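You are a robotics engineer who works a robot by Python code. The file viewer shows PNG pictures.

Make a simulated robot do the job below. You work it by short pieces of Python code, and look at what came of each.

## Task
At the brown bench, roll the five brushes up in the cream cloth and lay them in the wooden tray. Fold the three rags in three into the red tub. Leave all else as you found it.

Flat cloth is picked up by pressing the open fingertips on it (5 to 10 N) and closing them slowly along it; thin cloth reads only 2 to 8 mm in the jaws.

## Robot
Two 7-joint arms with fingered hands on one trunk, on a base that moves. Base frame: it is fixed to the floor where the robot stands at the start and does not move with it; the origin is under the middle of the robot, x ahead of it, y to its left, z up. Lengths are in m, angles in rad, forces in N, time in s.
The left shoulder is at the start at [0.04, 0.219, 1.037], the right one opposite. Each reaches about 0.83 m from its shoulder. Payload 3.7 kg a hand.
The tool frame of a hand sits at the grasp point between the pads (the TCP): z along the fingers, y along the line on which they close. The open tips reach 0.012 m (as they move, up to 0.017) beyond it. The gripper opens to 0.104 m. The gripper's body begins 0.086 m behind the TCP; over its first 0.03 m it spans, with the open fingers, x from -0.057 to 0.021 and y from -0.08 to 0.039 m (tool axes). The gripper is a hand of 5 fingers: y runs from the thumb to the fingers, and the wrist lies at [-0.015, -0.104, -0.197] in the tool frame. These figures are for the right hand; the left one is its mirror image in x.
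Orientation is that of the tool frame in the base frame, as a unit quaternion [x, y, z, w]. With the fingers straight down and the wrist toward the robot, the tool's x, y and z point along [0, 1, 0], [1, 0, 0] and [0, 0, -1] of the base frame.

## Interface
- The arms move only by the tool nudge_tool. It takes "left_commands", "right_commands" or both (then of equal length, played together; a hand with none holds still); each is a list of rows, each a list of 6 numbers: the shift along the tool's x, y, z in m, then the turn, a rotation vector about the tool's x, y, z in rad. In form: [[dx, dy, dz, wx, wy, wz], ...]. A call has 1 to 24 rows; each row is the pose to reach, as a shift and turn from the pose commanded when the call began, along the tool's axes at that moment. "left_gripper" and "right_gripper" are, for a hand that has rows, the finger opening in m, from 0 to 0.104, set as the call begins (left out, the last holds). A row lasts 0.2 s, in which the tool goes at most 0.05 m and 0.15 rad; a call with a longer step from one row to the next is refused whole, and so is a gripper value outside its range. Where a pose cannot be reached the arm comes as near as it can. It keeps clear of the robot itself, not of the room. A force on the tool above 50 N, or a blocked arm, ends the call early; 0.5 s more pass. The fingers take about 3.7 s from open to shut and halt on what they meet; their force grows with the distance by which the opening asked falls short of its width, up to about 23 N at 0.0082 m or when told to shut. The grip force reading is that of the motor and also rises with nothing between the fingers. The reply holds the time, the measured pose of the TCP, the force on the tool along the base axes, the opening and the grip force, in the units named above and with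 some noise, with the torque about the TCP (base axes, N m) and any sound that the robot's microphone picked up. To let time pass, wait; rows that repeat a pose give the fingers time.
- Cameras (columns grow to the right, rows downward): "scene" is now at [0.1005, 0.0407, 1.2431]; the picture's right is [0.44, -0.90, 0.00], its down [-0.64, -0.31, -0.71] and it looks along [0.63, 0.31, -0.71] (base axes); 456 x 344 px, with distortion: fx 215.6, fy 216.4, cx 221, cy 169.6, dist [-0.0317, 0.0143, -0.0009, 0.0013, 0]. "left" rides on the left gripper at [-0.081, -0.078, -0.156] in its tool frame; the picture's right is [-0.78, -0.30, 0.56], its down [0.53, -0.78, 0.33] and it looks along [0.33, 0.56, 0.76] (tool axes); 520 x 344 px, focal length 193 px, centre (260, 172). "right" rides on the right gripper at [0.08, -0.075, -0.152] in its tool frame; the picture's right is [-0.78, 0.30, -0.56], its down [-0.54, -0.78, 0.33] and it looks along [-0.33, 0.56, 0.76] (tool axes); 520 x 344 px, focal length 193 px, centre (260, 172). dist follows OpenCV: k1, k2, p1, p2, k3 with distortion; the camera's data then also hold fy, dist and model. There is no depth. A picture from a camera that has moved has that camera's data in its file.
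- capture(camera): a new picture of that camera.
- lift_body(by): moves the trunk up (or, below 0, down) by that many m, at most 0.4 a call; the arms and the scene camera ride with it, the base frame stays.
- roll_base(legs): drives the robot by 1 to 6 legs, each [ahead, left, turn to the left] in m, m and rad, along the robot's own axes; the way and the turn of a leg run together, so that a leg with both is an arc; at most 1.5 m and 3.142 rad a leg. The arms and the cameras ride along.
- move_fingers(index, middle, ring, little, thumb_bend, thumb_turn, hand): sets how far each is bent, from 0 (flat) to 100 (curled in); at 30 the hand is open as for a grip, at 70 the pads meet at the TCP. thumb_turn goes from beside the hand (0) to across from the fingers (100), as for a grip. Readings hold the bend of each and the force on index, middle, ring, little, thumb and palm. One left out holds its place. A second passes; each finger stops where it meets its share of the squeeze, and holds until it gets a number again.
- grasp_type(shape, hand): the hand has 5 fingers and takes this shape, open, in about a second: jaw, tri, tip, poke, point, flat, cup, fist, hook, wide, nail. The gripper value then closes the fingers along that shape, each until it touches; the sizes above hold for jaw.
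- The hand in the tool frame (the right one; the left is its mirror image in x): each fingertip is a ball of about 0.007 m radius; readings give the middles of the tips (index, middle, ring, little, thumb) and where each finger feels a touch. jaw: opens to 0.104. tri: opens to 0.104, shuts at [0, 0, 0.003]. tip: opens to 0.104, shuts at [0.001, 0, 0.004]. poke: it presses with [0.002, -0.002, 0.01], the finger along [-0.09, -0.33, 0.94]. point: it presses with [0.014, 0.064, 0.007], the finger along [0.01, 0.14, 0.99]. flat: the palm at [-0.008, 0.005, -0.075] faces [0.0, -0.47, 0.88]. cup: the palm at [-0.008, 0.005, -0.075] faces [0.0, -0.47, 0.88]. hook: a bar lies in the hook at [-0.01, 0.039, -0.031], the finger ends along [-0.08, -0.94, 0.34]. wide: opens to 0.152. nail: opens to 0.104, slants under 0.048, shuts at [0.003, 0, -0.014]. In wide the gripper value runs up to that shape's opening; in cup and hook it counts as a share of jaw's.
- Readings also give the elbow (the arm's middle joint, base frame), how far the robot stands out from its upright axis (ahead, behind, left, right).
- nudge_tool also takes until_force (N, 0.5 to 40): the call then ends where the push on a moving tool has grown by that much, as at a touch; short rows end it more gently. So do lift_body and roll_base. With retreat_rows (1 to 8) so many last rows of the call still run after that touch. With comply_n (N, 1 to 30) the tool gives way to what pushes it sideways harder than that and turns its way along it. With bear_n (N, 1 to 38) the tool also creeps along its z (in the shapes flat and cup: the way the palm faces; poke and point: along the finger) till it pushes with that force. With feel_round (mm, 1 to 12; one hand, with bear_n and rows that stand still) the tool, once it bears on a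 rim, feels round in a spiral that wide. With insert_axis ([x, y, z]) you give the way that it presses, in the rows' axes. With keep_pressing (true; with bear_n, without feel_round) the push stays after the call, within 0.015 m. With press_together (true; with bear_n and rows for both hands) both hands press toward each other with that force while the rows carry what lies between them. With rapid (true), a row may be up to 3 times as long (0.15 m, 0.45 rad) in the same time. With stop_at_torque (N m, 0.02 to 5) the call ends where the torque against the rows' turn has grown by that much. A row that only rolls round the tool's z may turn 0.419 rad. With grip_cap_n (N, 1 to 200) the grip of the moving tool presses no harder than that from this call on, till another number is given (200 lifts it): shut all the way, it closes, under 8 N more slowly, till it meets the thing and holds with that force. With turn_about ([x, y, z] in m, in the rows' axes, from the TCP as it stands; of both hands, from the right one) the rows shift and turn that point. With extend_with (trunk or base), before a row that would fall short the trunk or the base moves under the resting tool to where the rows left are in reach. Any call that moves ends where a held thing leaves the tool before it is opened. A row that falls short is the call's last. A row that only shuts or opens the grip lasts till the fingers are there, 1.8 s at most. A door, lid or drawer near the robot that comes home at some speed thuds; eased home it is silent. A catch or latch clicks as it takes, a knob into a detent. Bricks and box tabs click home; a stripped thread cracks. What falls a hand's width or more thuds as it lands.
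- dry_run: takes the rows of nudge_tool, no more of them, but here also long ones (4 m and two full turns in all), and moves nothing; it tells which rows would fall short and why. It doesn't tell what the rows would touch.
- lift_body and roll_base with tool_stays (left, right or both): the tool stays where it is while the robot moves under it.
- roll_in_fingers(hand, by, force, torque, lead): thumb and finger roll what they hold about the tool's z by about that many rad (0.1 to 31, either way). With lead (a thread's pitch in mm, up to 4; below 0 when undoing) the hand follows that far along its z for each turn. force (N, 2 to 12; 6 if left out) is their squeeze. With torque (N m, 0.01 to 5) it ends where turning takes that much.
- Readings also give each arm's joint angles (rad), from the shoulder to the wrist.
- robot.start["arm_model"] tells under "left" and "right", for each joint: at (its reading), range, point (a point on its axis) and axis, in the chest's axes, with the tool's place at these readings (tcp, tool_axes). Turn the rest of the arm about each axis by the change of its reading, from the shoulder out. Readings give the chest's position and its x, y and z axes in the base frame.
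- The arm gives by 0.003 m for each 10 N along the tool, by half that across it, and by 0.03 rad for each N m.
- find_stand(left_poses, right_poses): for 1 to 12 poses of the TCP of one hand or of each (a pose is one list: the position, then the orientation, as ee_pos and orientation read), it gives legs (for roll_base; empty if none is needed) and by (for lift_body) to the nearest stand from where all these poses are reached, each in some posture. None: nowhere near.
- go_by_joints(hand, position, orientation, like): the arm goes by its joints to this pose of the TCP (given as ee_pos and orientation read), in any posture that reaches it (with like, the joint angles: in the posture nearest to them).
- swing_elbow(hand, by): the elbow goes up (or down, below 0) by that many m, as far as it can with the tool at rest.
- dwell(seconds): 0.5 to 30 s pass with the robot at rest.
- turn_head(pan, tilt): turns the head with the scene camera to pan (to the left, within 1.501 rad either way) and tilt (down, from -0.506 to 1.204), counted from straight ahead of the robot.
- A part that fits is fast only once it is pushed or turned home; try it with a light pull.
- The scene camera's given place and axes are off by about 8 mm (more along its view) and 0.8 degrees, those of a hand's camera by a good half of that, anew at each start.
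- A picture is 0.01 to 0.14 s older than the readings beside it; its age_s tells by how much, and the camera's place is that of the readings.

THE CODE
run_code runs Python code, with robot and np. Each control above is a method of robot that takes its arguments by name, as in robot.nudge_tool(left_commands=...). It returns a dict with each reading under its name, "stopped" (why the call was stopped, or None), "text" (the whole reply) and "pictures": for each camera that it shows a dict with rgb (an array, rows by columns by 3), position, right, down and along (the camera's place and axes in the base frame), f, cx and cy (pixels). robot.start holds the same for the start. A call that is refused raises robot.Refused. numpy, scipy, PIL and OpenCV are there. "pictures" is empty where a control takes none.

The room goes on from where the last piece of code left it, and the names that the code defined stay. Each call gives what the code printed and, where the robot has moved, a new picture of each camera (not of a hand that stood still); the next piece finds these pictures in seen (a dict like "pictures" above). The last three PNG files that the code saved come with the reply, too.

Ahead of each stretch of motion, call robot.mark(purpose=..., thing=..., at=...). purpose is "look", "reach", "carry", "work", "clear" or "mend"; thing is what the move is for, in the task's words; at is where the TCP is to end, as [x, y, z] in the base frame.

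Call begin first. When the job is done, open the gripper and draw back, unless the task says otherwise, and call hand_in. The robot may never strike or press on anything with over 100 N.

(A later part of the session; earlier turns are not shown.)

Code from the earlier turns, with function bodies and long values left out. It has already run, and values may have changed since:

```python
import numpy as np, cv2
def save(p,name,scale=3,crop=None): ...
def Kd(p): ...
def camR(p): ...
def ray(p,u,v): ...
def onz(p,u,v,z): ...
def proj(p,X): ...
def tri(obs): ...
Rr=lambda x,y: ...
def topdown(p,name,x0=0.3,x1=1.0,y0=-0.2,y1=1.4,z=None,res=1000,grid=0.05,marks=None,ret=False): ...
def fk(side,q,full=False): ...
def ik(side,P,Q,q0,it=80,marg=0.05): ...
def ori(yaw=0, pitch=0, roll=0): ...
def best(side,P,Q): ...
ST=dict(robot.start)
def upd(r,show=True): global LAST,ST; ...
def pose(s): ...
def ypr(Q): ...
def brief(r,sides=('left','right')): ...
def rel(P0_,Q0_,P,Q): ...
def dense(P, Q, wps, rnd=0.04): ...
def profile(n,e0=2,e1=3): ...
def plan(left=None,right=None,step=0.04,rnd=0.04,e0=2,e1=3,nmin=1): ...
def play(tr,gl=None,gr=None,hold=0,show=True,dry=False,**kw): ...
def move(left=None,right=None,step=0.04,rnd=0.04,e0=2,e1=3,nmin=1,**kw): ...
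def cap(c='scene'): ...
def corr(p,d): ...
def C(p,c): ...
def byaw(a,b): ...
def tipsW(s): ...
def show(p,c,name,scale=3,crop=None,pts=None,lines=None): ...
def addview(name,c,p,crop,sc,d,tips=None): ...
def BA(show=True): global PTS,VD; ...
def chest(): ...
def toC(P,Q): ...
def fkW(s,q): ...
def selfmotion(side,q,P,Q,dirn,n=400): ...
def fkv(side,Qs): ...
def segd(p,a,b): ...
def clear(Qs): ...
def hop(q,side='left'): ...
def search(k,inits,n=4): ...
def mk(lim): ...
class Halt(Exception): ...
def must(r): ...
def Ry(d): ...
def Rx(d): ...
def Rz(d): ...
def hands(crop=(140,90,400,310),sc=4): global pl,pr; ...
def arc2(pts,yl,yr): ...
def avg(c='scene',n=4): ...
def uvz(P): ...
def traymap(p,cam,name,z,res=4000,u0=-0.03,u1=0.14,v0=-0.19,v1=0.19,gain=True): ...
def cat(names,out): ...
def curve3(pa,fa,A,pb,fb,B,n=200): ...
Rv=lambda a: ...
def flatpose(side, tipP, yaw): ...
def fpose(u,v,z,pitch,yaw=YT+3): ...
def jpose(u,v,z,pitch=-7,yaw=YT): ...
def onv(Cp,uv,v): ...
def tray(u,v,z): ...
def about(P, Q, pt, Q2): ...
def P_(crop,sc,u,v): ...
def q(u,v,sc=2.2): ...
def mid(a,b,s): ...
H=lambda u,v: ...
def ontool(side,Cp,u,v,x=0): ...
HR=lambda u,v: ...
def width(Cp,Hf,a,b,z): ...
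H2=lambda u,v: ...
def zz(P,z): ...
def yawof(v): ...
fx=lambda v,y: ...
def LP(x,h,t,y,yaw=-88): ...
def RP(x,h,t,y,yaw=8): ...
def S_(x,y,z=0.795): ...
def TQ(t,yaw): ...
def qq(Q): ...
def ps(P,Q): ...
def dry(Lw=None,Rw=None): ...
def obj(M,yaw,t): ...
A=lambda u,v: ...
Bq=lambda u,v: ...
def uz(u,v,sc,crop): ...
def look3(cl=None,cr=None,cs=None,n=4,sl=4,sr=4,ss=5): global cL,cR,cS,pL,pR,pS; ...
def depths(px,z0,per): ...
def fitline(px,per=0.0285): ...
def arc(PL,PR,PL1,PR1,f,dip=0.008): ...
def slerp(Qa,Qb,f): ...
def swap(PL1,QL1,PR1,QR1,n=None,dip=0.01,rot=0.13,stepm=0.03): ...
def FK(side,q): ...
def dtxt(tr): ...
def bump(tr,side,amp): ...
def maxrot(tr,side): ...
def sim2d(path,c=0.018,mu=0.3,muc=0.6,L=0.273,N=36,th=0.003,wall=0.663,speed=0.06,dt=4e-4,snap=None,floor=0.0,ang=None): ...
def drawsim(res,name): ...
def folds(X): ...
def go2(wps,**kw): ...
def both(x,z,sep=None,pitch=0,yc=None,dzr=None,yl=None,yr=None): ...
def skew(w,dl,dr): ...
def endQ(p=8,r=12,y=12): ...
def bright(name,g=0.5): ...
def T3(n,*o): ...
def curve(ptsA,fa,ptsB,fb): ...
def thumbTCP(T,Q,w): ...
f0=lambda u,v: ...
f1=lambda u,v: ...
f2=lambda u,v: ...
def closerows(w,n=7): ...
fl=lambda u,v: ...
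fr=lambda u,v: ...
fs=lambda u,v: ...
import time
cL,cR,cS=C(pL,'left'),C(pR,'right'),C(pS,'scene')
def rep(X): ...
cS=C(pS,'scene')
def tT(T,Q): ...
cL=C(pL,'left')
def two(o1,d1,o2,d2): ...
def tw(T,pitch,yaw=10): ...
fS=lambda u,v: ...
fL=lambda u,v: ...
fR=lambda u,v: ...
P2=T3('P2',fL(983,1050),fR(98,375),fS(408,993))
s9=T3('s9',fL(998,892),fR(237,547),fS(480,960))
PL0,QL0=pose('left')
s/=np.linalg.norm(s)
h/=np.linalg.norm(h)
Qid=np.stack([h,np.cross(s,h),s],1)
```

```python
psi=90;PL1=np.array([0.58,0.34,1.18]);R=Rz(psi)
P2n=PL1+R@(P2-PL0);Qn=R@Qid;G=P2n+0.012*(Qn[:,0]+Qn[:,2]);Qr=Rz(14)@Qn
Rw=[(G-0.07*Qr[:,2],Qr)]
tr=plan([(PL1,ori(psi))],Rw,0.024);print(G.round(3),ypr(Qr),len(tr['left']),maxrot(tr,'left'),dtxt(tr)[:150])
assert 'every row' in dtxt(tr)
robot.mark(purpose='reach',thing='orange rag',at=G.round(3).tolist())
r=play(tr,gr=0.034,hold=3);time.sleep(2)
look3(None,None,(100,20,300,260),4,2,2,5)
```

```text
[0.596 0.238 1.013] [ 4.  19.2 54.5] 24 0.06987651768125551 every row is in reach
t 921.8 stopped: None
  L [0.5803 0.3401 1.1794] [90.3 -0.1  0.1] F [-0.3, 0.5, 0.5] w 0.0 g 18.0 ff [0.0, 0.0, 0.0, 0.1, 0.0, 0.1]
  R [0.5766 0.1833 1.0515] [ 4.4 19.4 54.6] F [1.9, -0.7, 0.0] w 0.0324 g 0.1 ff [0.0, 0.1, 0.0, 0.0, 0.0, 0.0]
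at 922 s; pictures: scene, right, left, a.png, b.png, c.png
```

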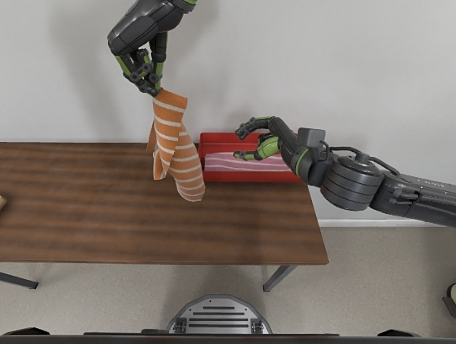

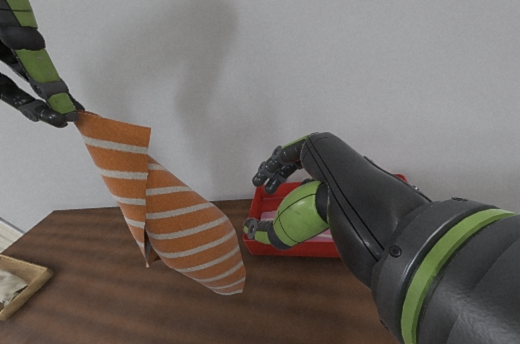

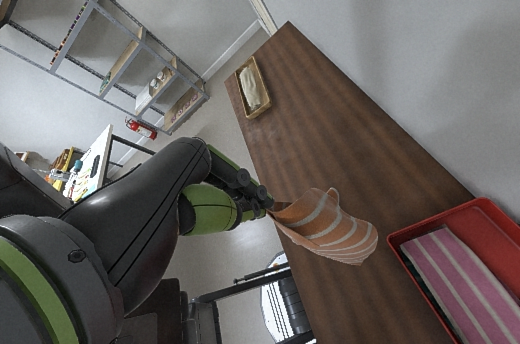

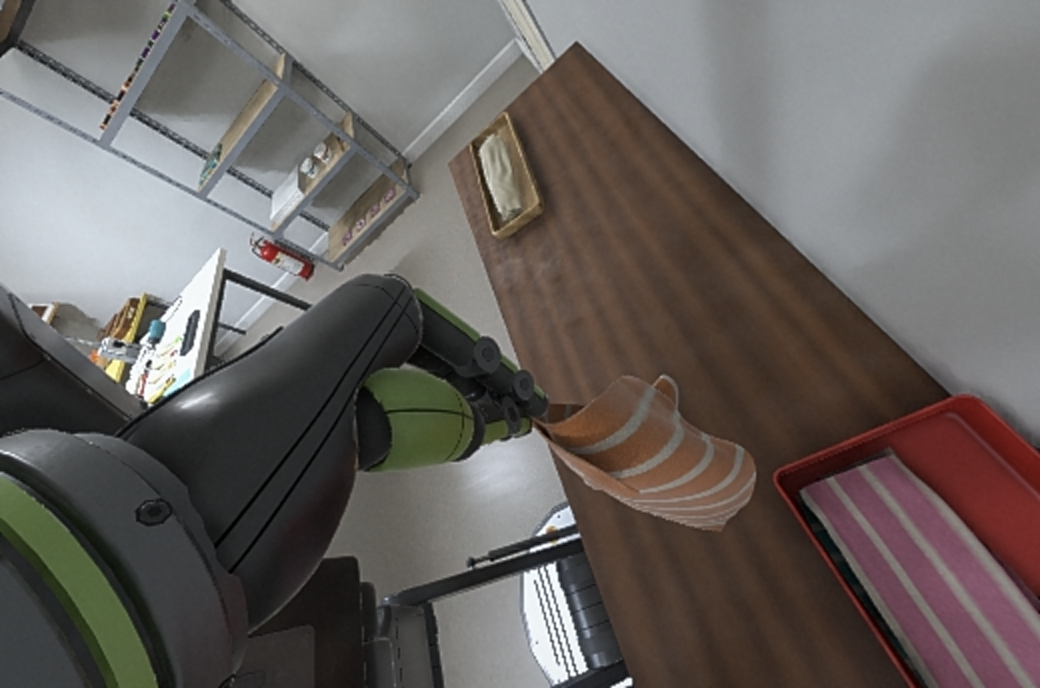

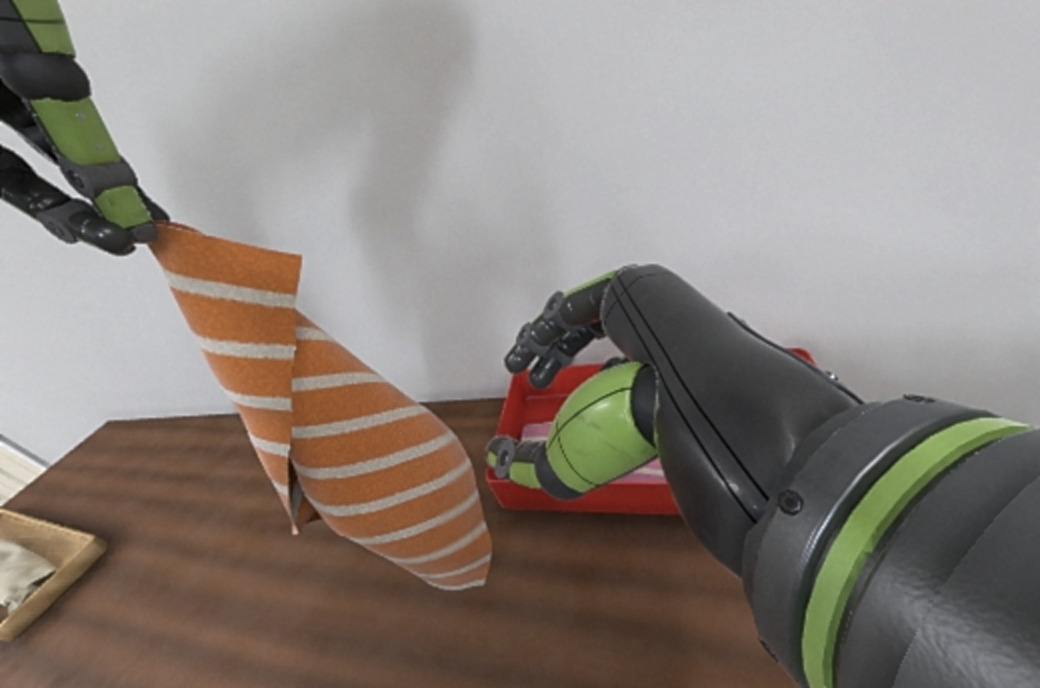

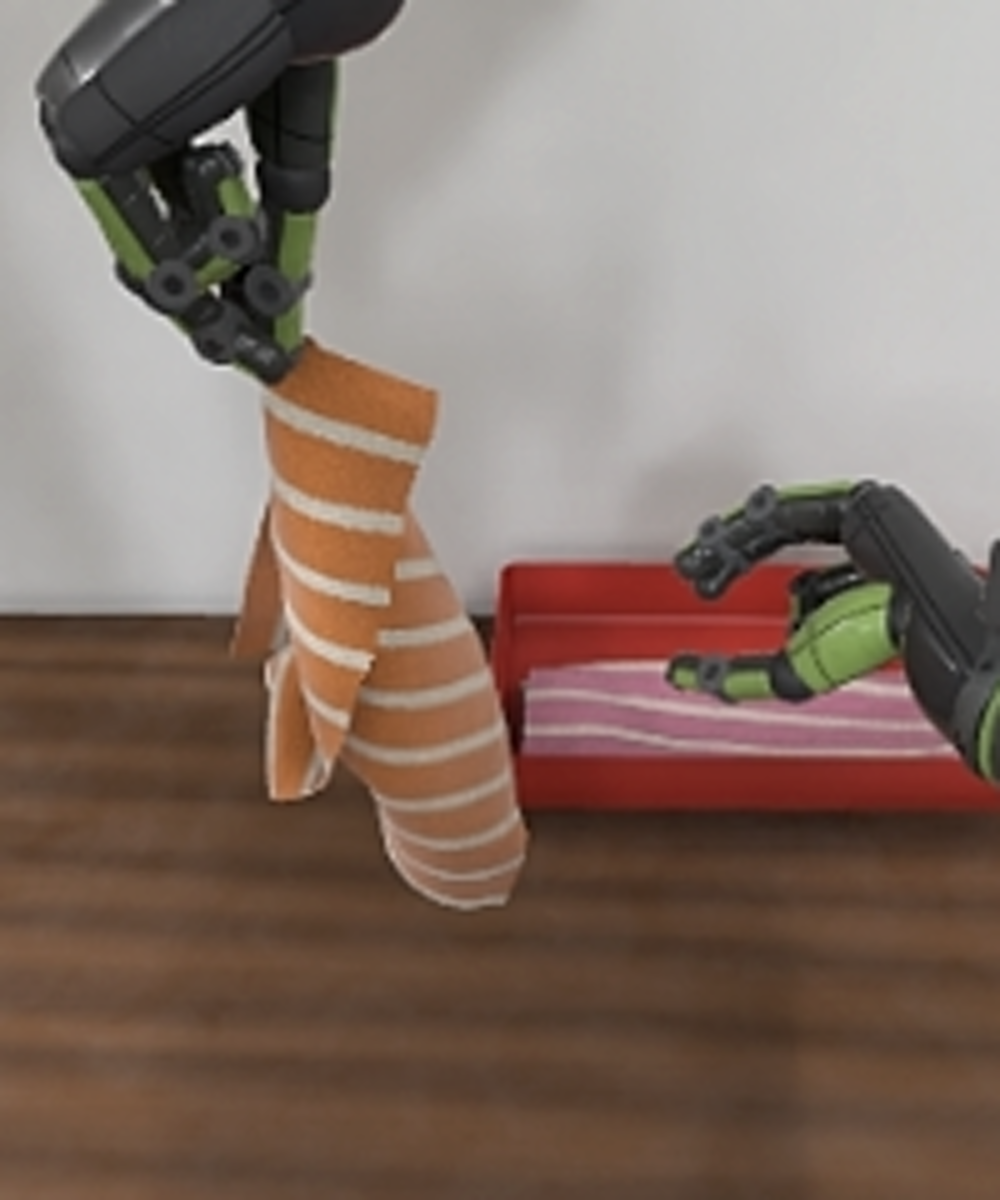

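```python
look3((255,175,390,275),(60,95,260,305),(135,75,215,210),8,9,5,8)
print(ST['left_elbow'],ST['right_elbow'],ST['left_joint angles'],ST['right_joint angles'])
```

```text
[0.4022, 0.4799, 1.411] [0.3549, -0.2431, 1.093] [2.424, 0.148, -2.086, 1.487, 2.115, -1.958, 2.566] [1.063, 0.997, -1.248, 2.468, 0.262, -0.949, 2.171]
at 922 s; pictures: a.png, b.png, c.png
```

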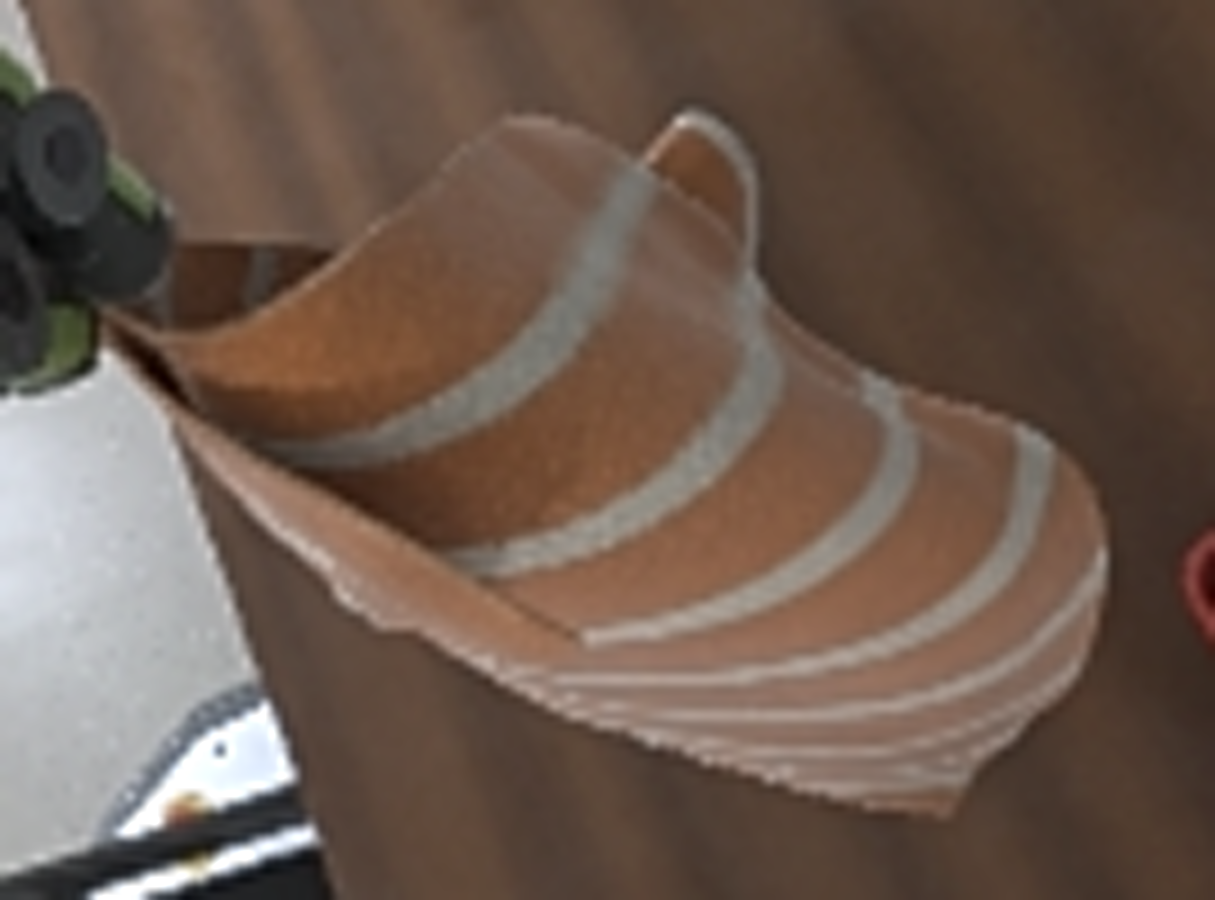

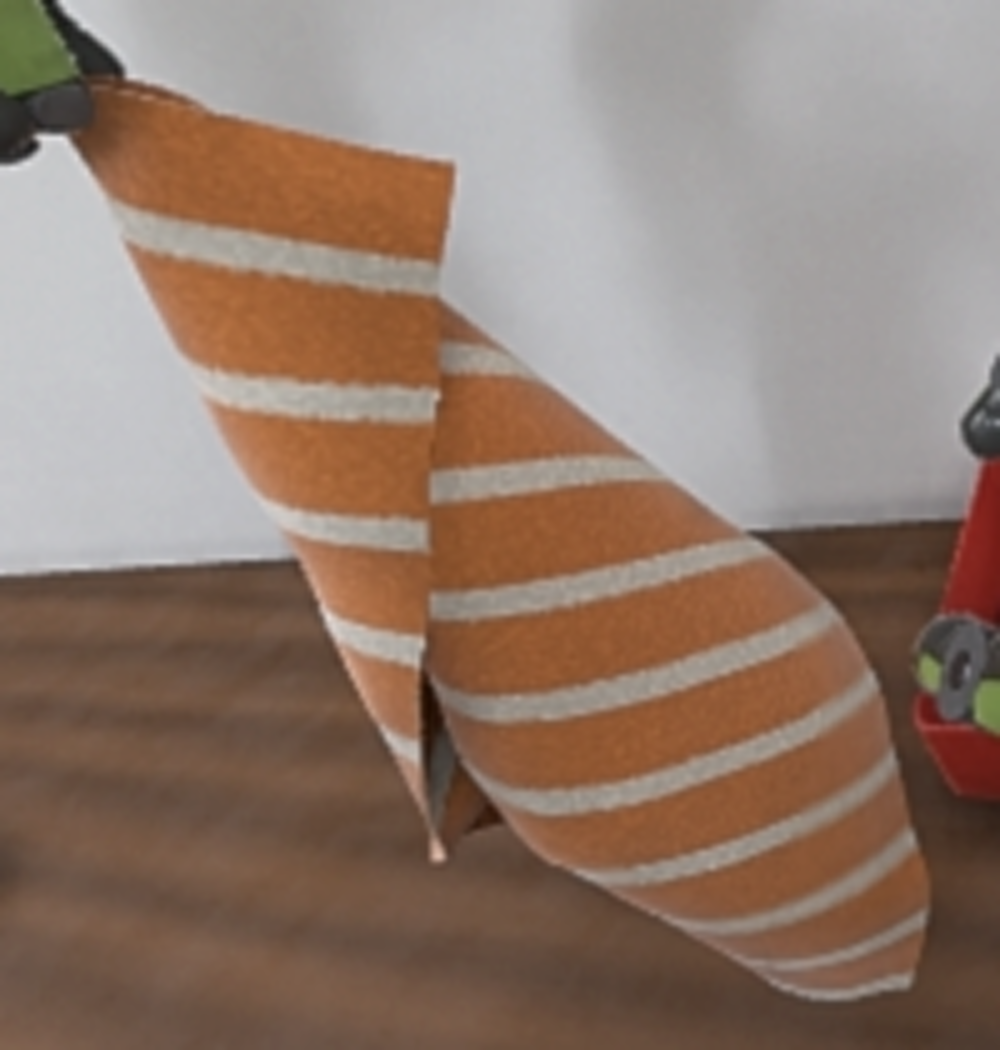

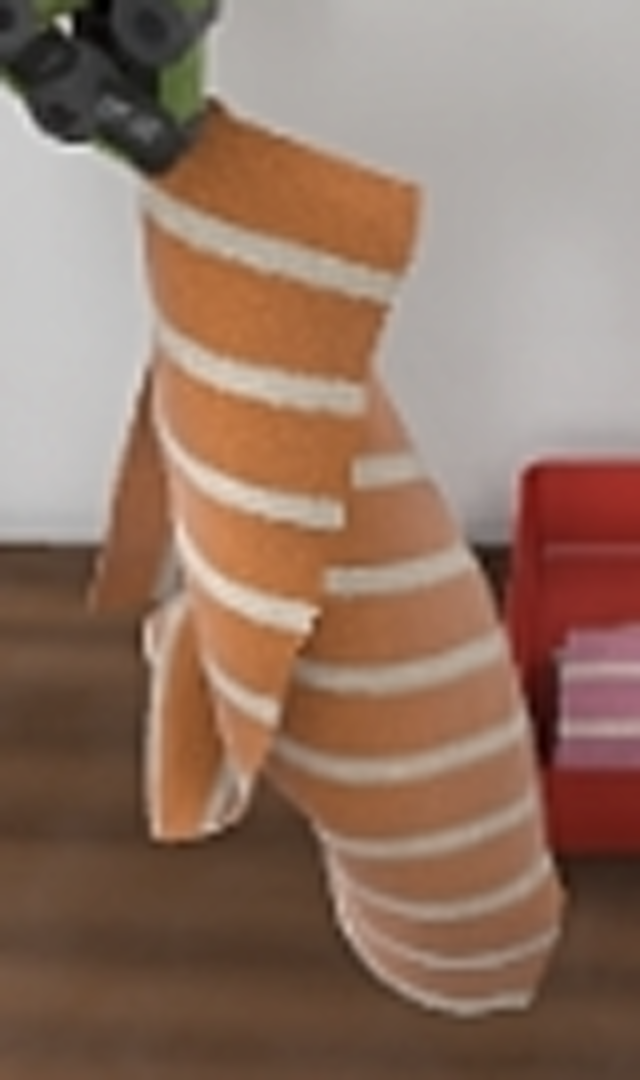

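```python
fS=lambda u,v:(cS,*uz(u,v,8,(135,75)))
fL=lambda u,v:(cL,*uz(u,v,9,(255,175)))
fR=lambda u,v:(cR,*uz(u,v,5,(60,95)))
Pr=T3('Pr',fL(580,640),fR(455,162),fS(422,187));T3('Pr LR',fL(580,640),fR(455,162));T3('Pr SR',fS(422,187),fR(455,162))
s9=T3('s9',fR(439,280),fS(398,290));s8=T3('s8',fR(436,406),fS(365,400))
curve([(380,152),(300,135),(215,113)],fR,[(580,640),(480,575),(380,520),(280,465),(190,410),(105,320)],fL)
PL0,QL0=pose('left')
def pts(side,P,Q):
    m=-1 if side=='left' else 1
    L=[((0,-0.01,0),0.009),((0,-0.035,-0.035),0.012),((0,-0.045,-0.075),0.02),((-0.02*m,0.025,-0.075),0.03),((-0.015*m,-0.03,-0.11),0.042),((-0.015*m,-0.07,-0.15),0.042),((-0.015*m,-0.104,-0.197),0.048),((0.08*m,-0.075,-0.152),0.028),((0.035*m,-0.085,-0.165),0.012),((0,0.028,-0.03),0.01),((0,0.008,0.003),0.009)]
    return [(P+Q@np.array(p),r) for p,r in L]
def clr(PL,QL,PR,QR,eL=None):
    A=pts('left',PL,QL);B=pts('right',PR,QR)
    if eL is not None:
        w=A[6][0];A+= [(w+(np.array(eL)-w)*f,0.04) for f in (0.2,0.4,0.6)]
    d=[(np.linalg.norm(a-b)-ra-rb,i,j) for i,(a,ra) in enumerate(A) for j,(b,rb) in enumerate(B)];d.sort();return [(round(x,3),i,j) for x,i,j in d[:3]]
G=Pr+np.array([0,0.014,-0.009])
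for yaw,roll in ((0,50),(0,60),(0,70),(10,60),(20,55),(-10,60)):
    Q=ori(yaw,0,roll);Rw=[(G-0.05*Q[:,2],Q),(G,Q)]
    print(yaw,roll,clr(PL0,QL0,G,Q,ST['left_elbow']),dtxt(plan(None,Rw,0.02))[:170])
```

```text
Pr [0.6121 0.2917 1.1371] [0.0023, 0.0041, 0.0032]
Pr LR [0.6135 0.2913 1.1398] [0.0025, 0.0025]
Pr SR [0.6134 0.2909 1.1363] [0.0035, 0.0035]
s9 [0.5979 0.2979 1.1176] [0.0032, 0.0032]
s8 [0.5859 0.3084 1.0932] [0.0032, 0.0032]
   (380, 152) [0.6088 0.299  1.1464] 0.0 0.7
   (300, 135) [0.6029 0.3081 1.1549] 0.0 1.87
   (215, 113) [0.5973 0.3165 1.1639] 0.0 3.01
0 50 [(np.float64(-0.011), 5, 7), (np.float64(0.005), 4, 7), (np.float64(0.018), 6, 7)] every row is in reach
0 60 [(np.float64(0.015), 5, 7), (np.float64(0.032), 4, 7), (np.float64(0.034), 6, 7)] every row is in reach
0 70 [(np.float64(0.043), 0, 0), (np.float64(0.043), 5, 7), (np.float64(0.049), 0, 1)] every row is in reach
10 60 [(np.float64(0.019), 5, 7), (np.float64(0.033), 6, 7), (np.float64(0.04), 4, 7)] every row is in reach
20 55 [(np.float64(0.011), 5, 7), (np.float64(0.025), 6, 7), (np.float64(0.035), 4, 7)] every row is in reach
-10 60 [(np.float64(0.013), 5, 7), (np.float64(0.024), 4, 7), (np.float64(0.037), 6, 7)] every row is in reach
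at 922 s; pictures: scene
```

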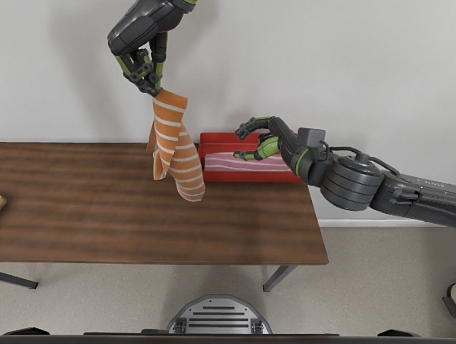

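```python
h=np.array([-0.40,0.64,0.65]);s=np.array([-0.58,0.27,-0.77]);G=Pr+0.011*(h+s);print(G)
for yaw,pitch,roll in ((35,-10,66),(30,-8,66),(30,0,68),(40,-10,70),(25,-5,70)):
    Q=ori(yaw,pitch,roll);Rw=[(G-0.05*Q[:,2],Q),(G,Q)]
    print(yaw,pitch,roll,'y',Q[:,1].round(2),'z',Q[:,2].round(2),[(float(a),b,c) for a,b,c in clr(PL0,QL0,G,Q,ST['left_elbow'])],dtxt(plan(None,Rw,0.02))[:170])
```

```text
[0.6013 0.3017 1.1357]
35 -10 66 y [ 0.72  0.69 -0.07] z [-0.66  0.64 -0.4 ] [(0.038, 0, 10), (0.039, 0, 0), (0.045, 10, 10)] every row is in reach
30 -8 66 y [ 0.79  0.61 -0.06] z [-0.57  0.71 -0.4 ] [(0.038, 0, 10), (0.039, 0, 0), (0.045, 10, 10)] every row is in reach
30 0 68 y [0.87 0.5  0.  ] z [-0.46  0.8  -0.37] [(0.038, 0, 0), (0.039, 0, 10), (0.046, 10, 10)] every row is in reach
40 -10 70 y [ 0.65  0.76 -0.06] z [-0.73  0.6  -0.34] [(0.037, 0, 10), (0.04, 0, 0), (0.044, 10, 10)] every row is in reach
25 -5 70 y [ 0.87  0.5  -0.03] z [-0.47  0.81 -0.34] [(0.038, 0, 0), (0.039, 0, 10), (0.046, 10, 10)] every row is in reach
at 922 s; pictures: scene
```

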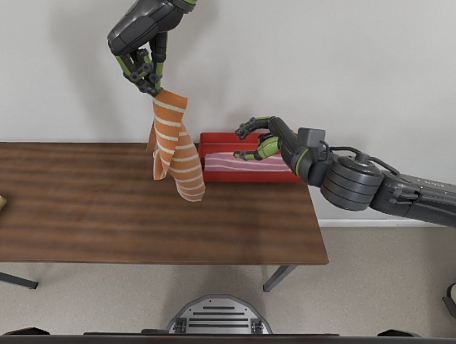

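```python
Qr=ori(34,-10,65);Pp=G-0.045*Qr[:,2]
robot.mark(purpose='reach',thing='orange rag',at=G.round(3).tolist())
r=move(right=[(np.array([0.61,0.22,1.11]),ori(22,2,61)),(Pp,Qr)],step=0.02,gr=0.028,hold=2)
look3((255,130,440,330),(150,100,340,300),(135,65,245,160),6,6,6,10)
```

```text
t 926.7 stopped: None
  R [0.6303 0.273  1.1547] [ 33.4 -10.3  64.7] F [1.1, 0.5, -0.1] w 0.0274 g 0.2 ff [0.0, 0.0, 0.0, 0.0, 0.0, 0.0]
at 927 s; pictures: scene, right, a.png, b.png, c.png
```

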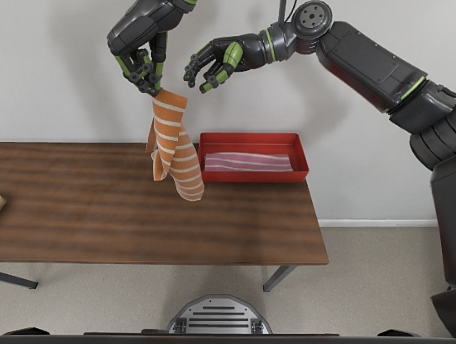

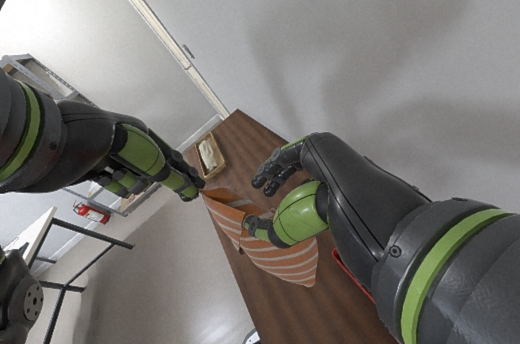

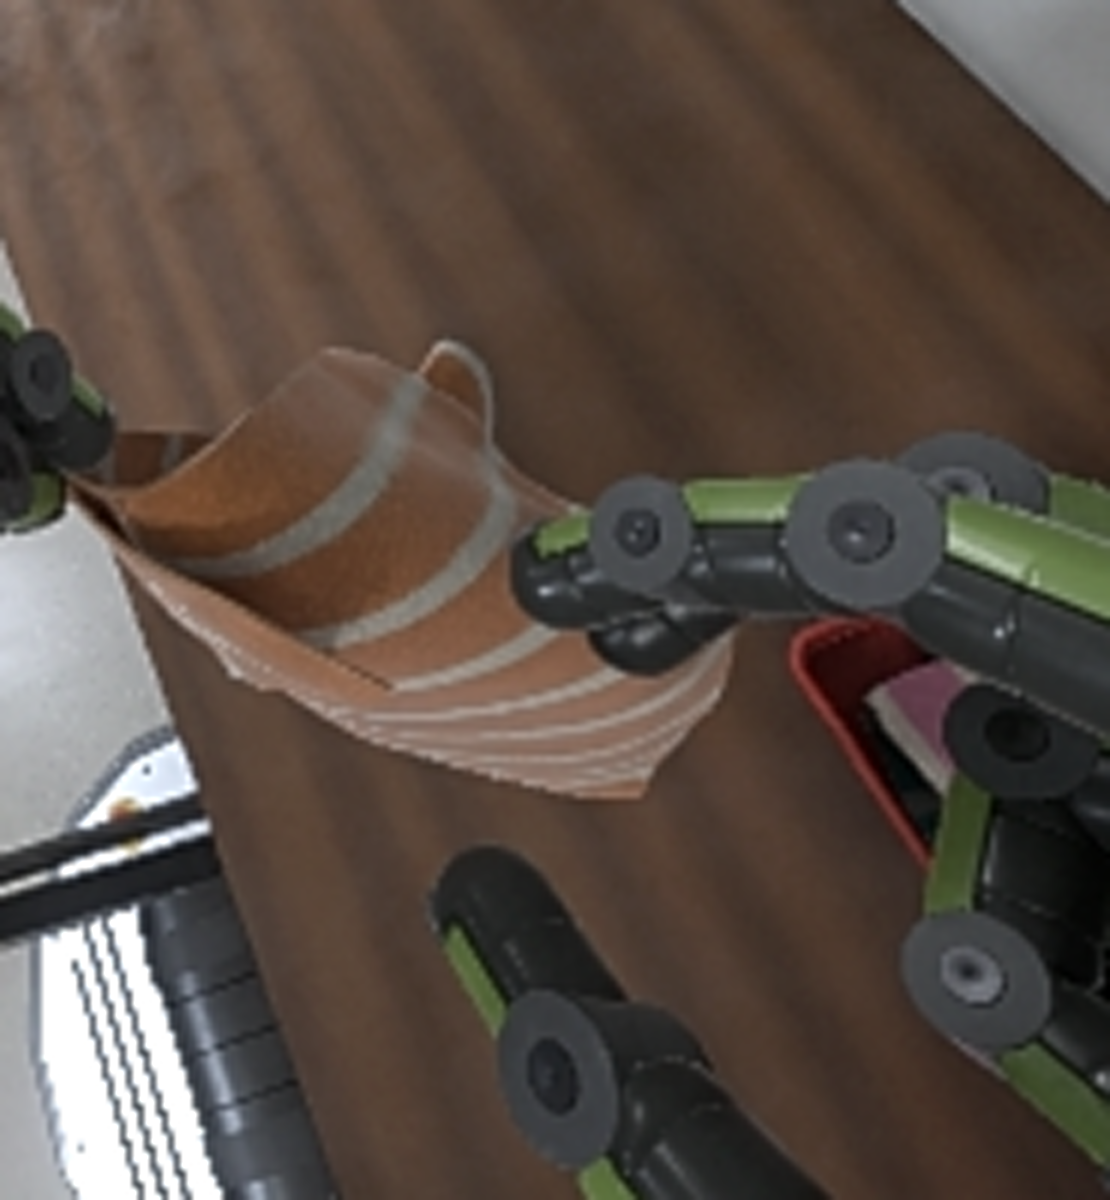

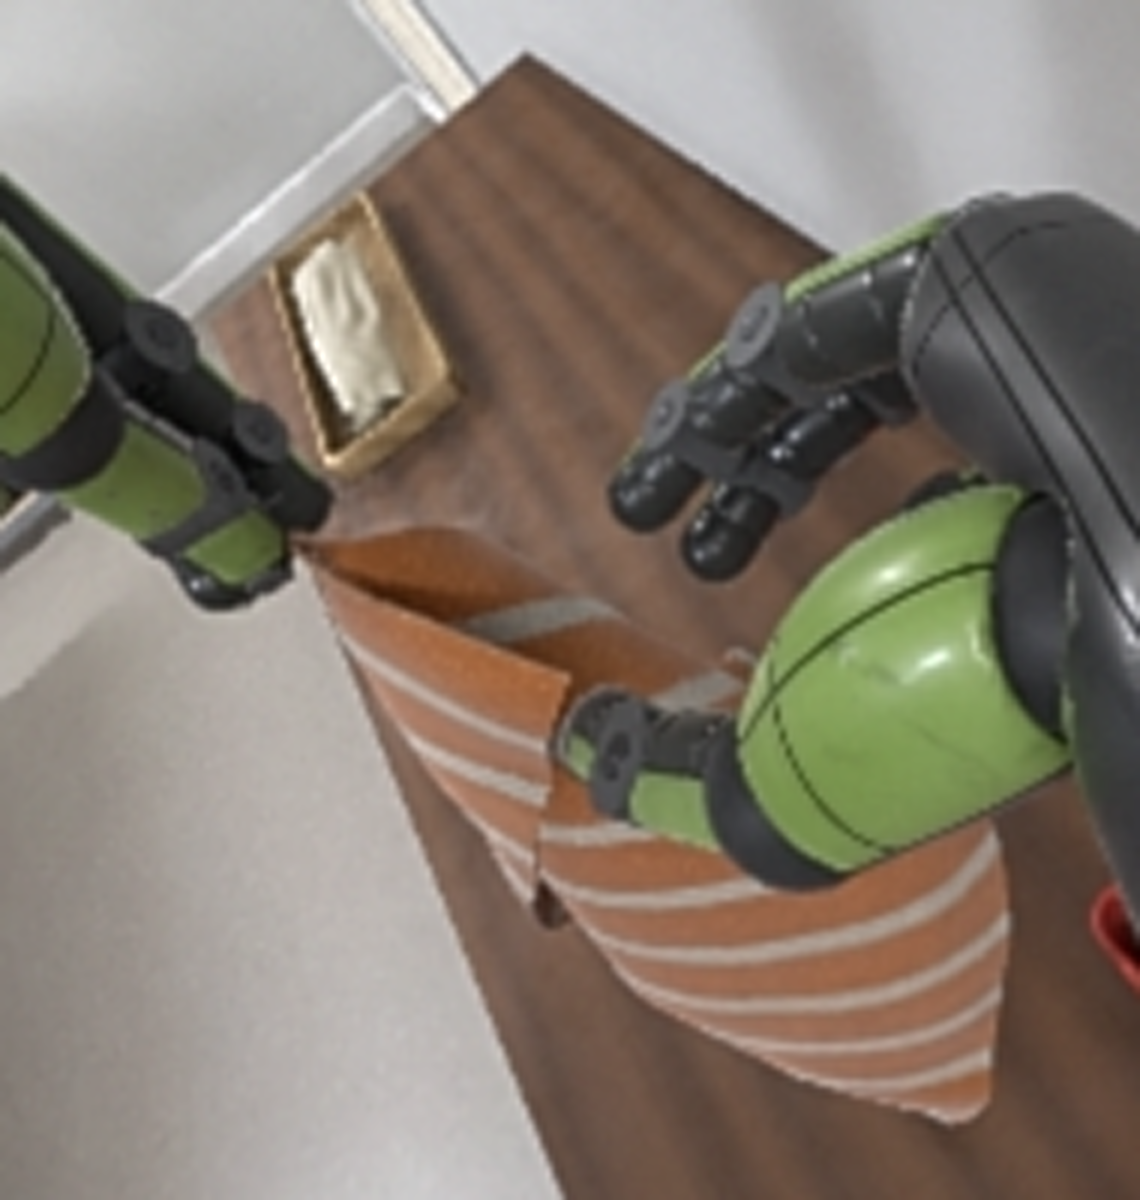

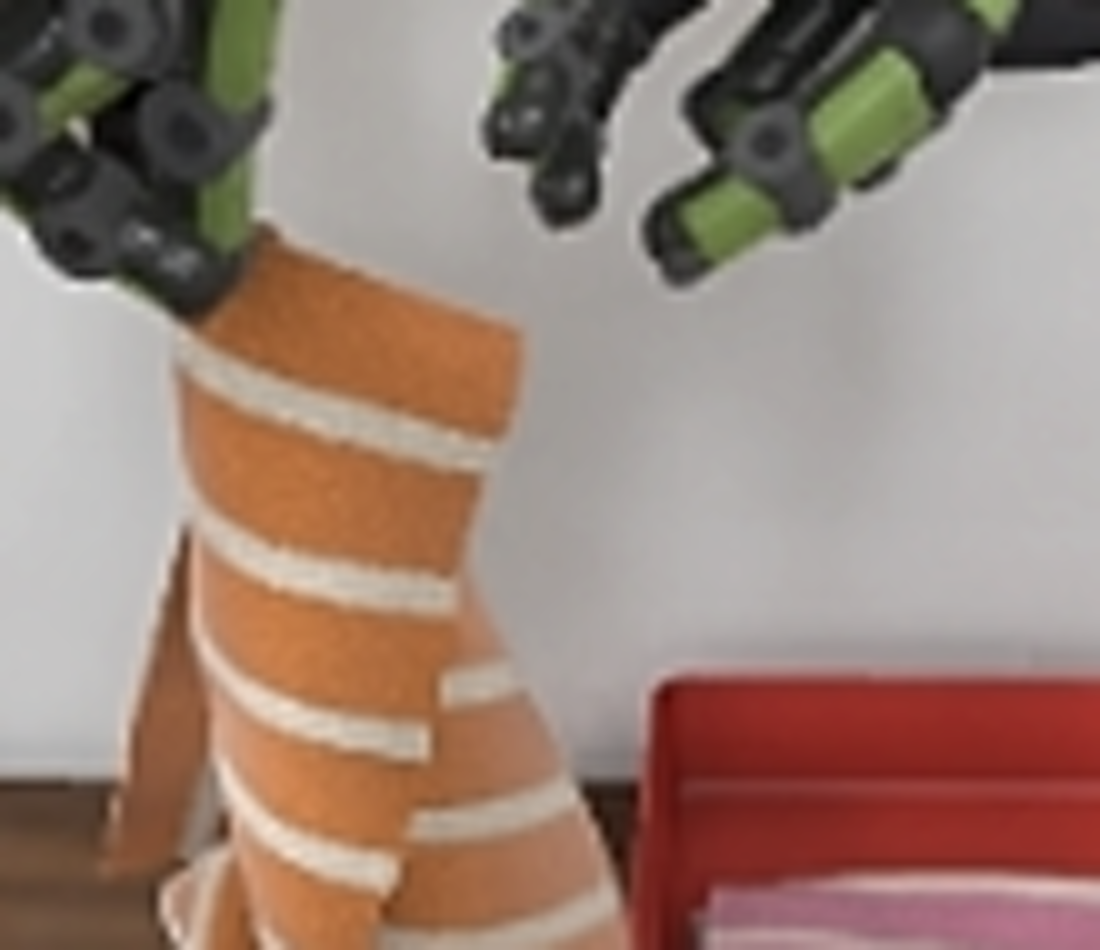

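```python
fS=lambda u,v:(cS,*uz(u,v,10,(135,65)))
fL=lambda u,v:(cL,*uz(u,v,6,(255,130)))
fR=lambda u,v:(cR,*uz(u,v,6,(150,100)))
c=T3('Pr',fL(392,688),fS(523,330));T3('Pr RS',fR(571,675),fS(523,330))
th=T3('thumb',fL(488,900),fS(682,243));ix=T3('index',fL(558,580),fS(522,125));md=T3('mid',fL(640,632),fS(567,192))
tw_=tipsW('right');print(tw_[[4,0,1]].round(4))
off=np.mean([th-tw_[4],ix-tw_[0],md-tw_[1]],0);print('off',off.round(4))
P,Q=pose('right');print('corner in tool',(Q.T@(c-off-P)).round(4),'h',(Q.T@h).round(2),'s',(Q.T@s).round(2))
print('corner in tool RS',(Q.T@(tri([fR(571,675),fS(523,330)])[0]-P)).round(4))
```

```text
Pr [0.6118 0.2944 1.1347] [0.001, 0.001]
Pr RS [0.6067 0.2928 1.1383] [0.0004, 0.0004]
thumb [0.6158 0.2631 1.1506] [0.0011, 0.0011]
index [0.6456 0.2948 1.1575] [0.0004, 0.0004]
mid [0.6497 0.2876 1.1409] [0.0001, 0.0001]
[[0.6117 0.2601 1.1556]
 [0.6406 0.2934 1.1602]
 [0.6451 0.2864 1.1435]]
off [ 0.0046  0.0018 -0.0034]
corner in tool [-0.0026 -0.0024  0.0344] h [0.91 0.09 0.39] s [-0.46 -0.18  0.87]
corner in tool RS [-0.0022 -0.0027  0.0347]
at 927 s; pictures: none, as the robot has not moved
```

```python
P,Q=pose('right');Pg=P+Q@np.array([0.001,-0.0035,0.047])
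robot.mark(purpose='reach',thing='orange rag',at=Pg.round(3).tolist())
r=move(right=[(Pg,Q)],step=0.012,hold=1)
look3((255,170,400,300),(200,140,320,260),(135,65,215,130),6,8,9,13)
```

```text
t 928.3 stopped: None
  R [0.598  0.3011 1.1353] [ 33.3 -10.2  64.6] F [1.2, 0.2, -0.3] w 0.0274 g 0.1 ff [0.0, 0.0, 0.0, 0.0, 0.1, 0.0]
at 928 s; pictures: scene, right, a.png, b.png, c.png
```

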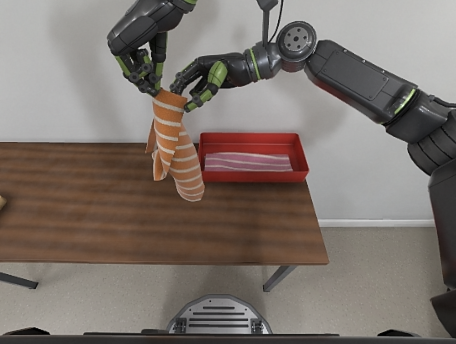

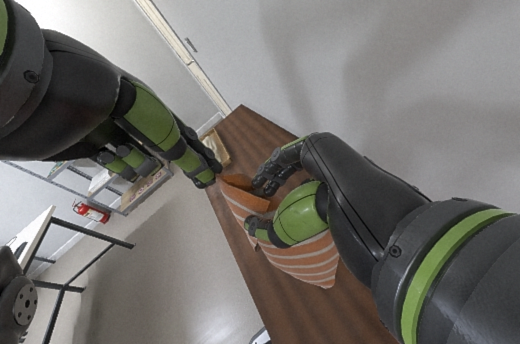

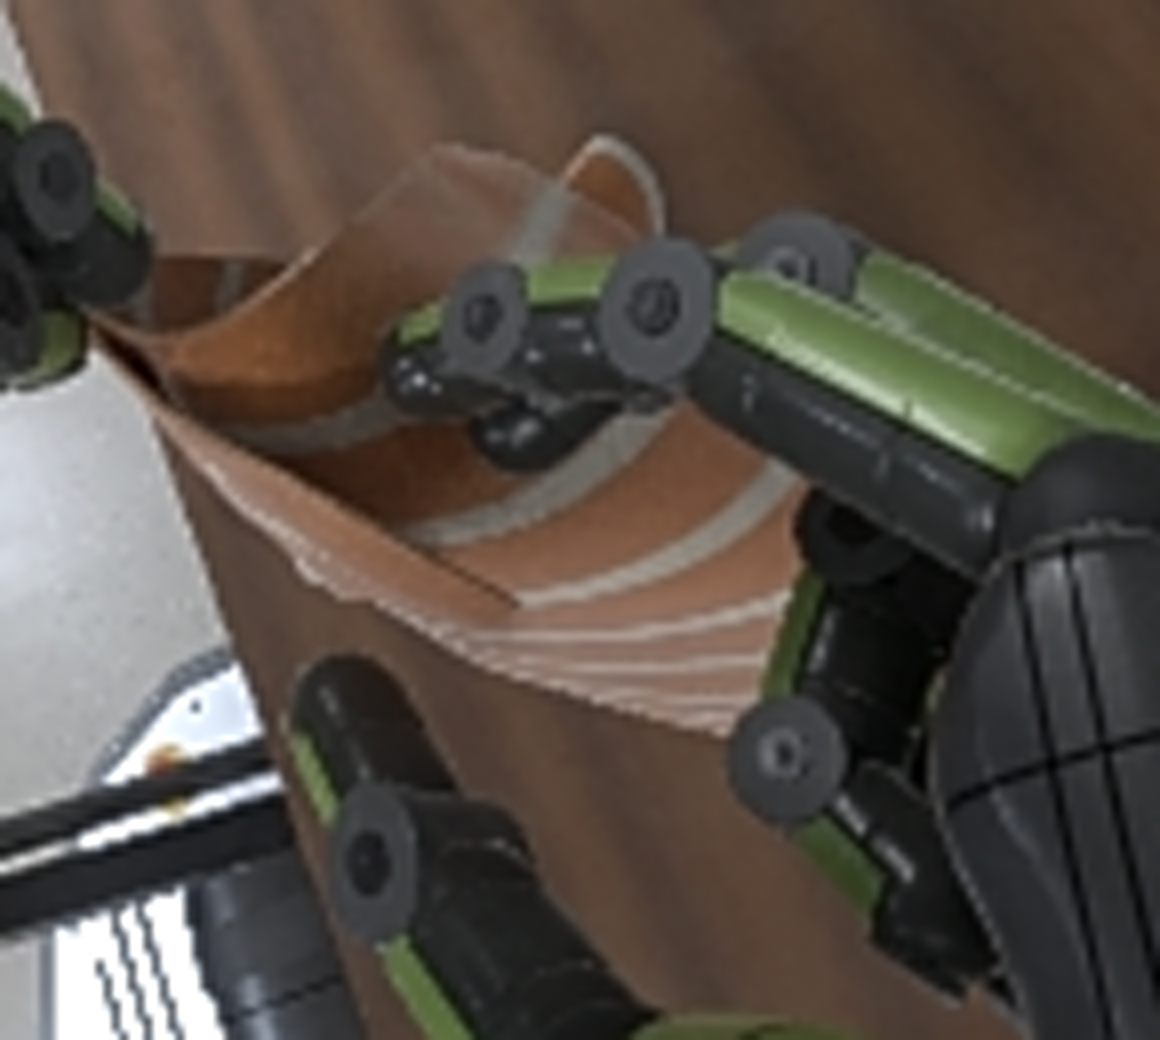

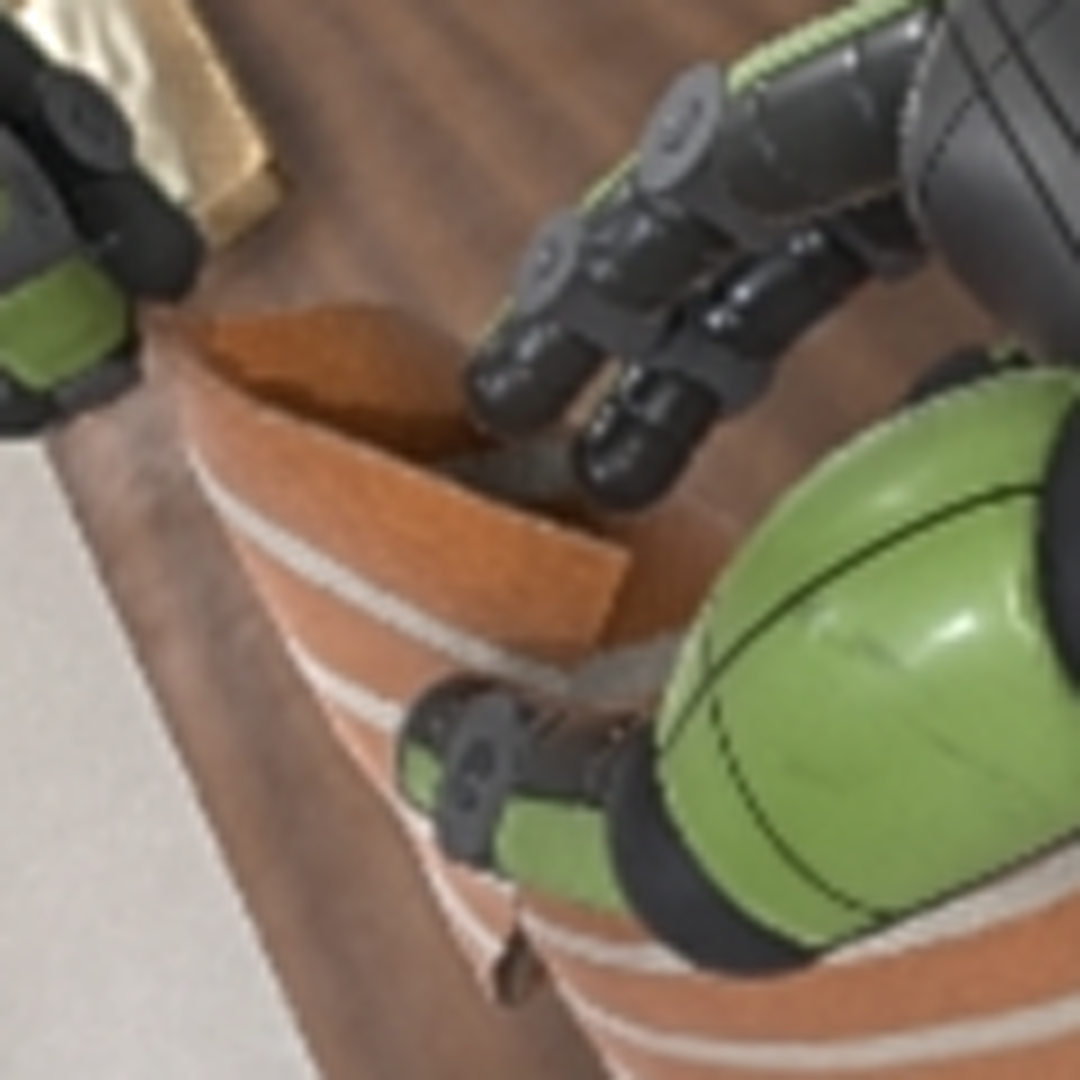

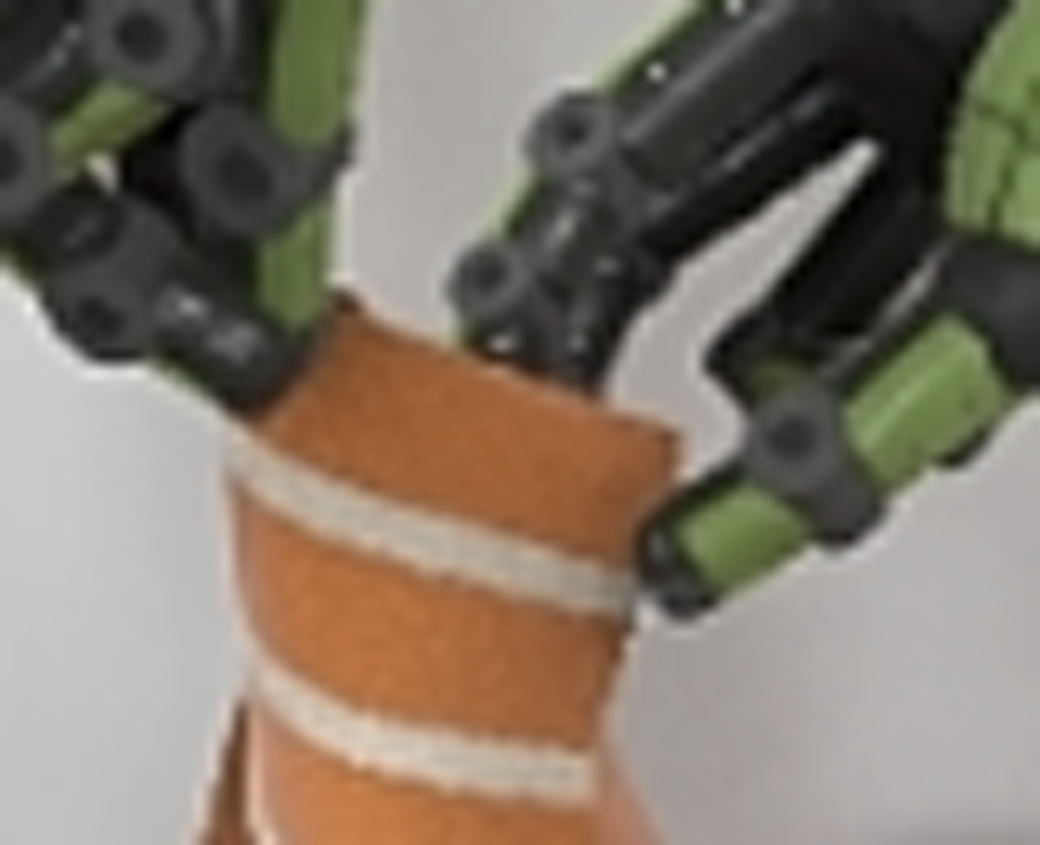

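```python
robot.mark(purpose='reach',thing='orange rag',at=pose('right')[0].round(3).tolist())
r=upd(robot.nudge_tool(right_commands=[[0,0,0,0,0,0]],right_gripper=0.0,grip_cap_n=18))
look3((255,170,400,300),(200,140,320,260),(135,65,215,130),6,8,9,13)
PRh=np.array([0.565,0.235,1.185]);QRh=ori(-10,0,-10)
Lw=[(np.array([0.575,0.385,1.20]),ori(80,0,0)),(np.array([0.56,0.47,1.16]),ori(45,5,-10)),(np.array([0.55,0.47,1.06]),ori(5,12,-40))]
tr=plan(Lw,[(PRh,QRh)],0.018);n=len(tr['left']);print(n,maxrot(tr,'left'),maxrot(tr,'right'),dtxt(tr))
print([float(clr(*a,*b)[0][0]) for a,b in zip(tr['left'],tr['right'])])
```

```text
t 930.4 stopped: None
  L [0.5802 0.3403 1.179 ] [90.2 -0.1  0.2] F [-0.3, -1.7, -1.1] w 0.0 g 17.5 ff [0.0, 0.0, 0.0, 0.1, 0.1, 0.1]
  R [0.598  0.3016 1.1358] [ 33.3 -10.2  64.6] F [1.1, 2.1, 1.3] w 0.0 g 18.2 ff [0.1, 0.0, 0.0, 0.0, 0.0, 0.0]
32 0.053640127637109646 0.05017135053934699 every row is in reach
[0.042, 0.055, 0.062, 0.062, 0.061, 0.058, 0.055, 0.052, 0.051, 0.05, 0.049, 0.05, 0.051, 0.053, 0.056, 0.058, 0.06, 0.062, 0.065, 0.068, 0.072, 0.076, 0.08, 0.085, 0.09, 0.096, 0.102, 0.108, 0.114, 0.121, 0.125, 0.128]
at 937 s; pictures: scene, right, a.png, b.png, c.png
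```

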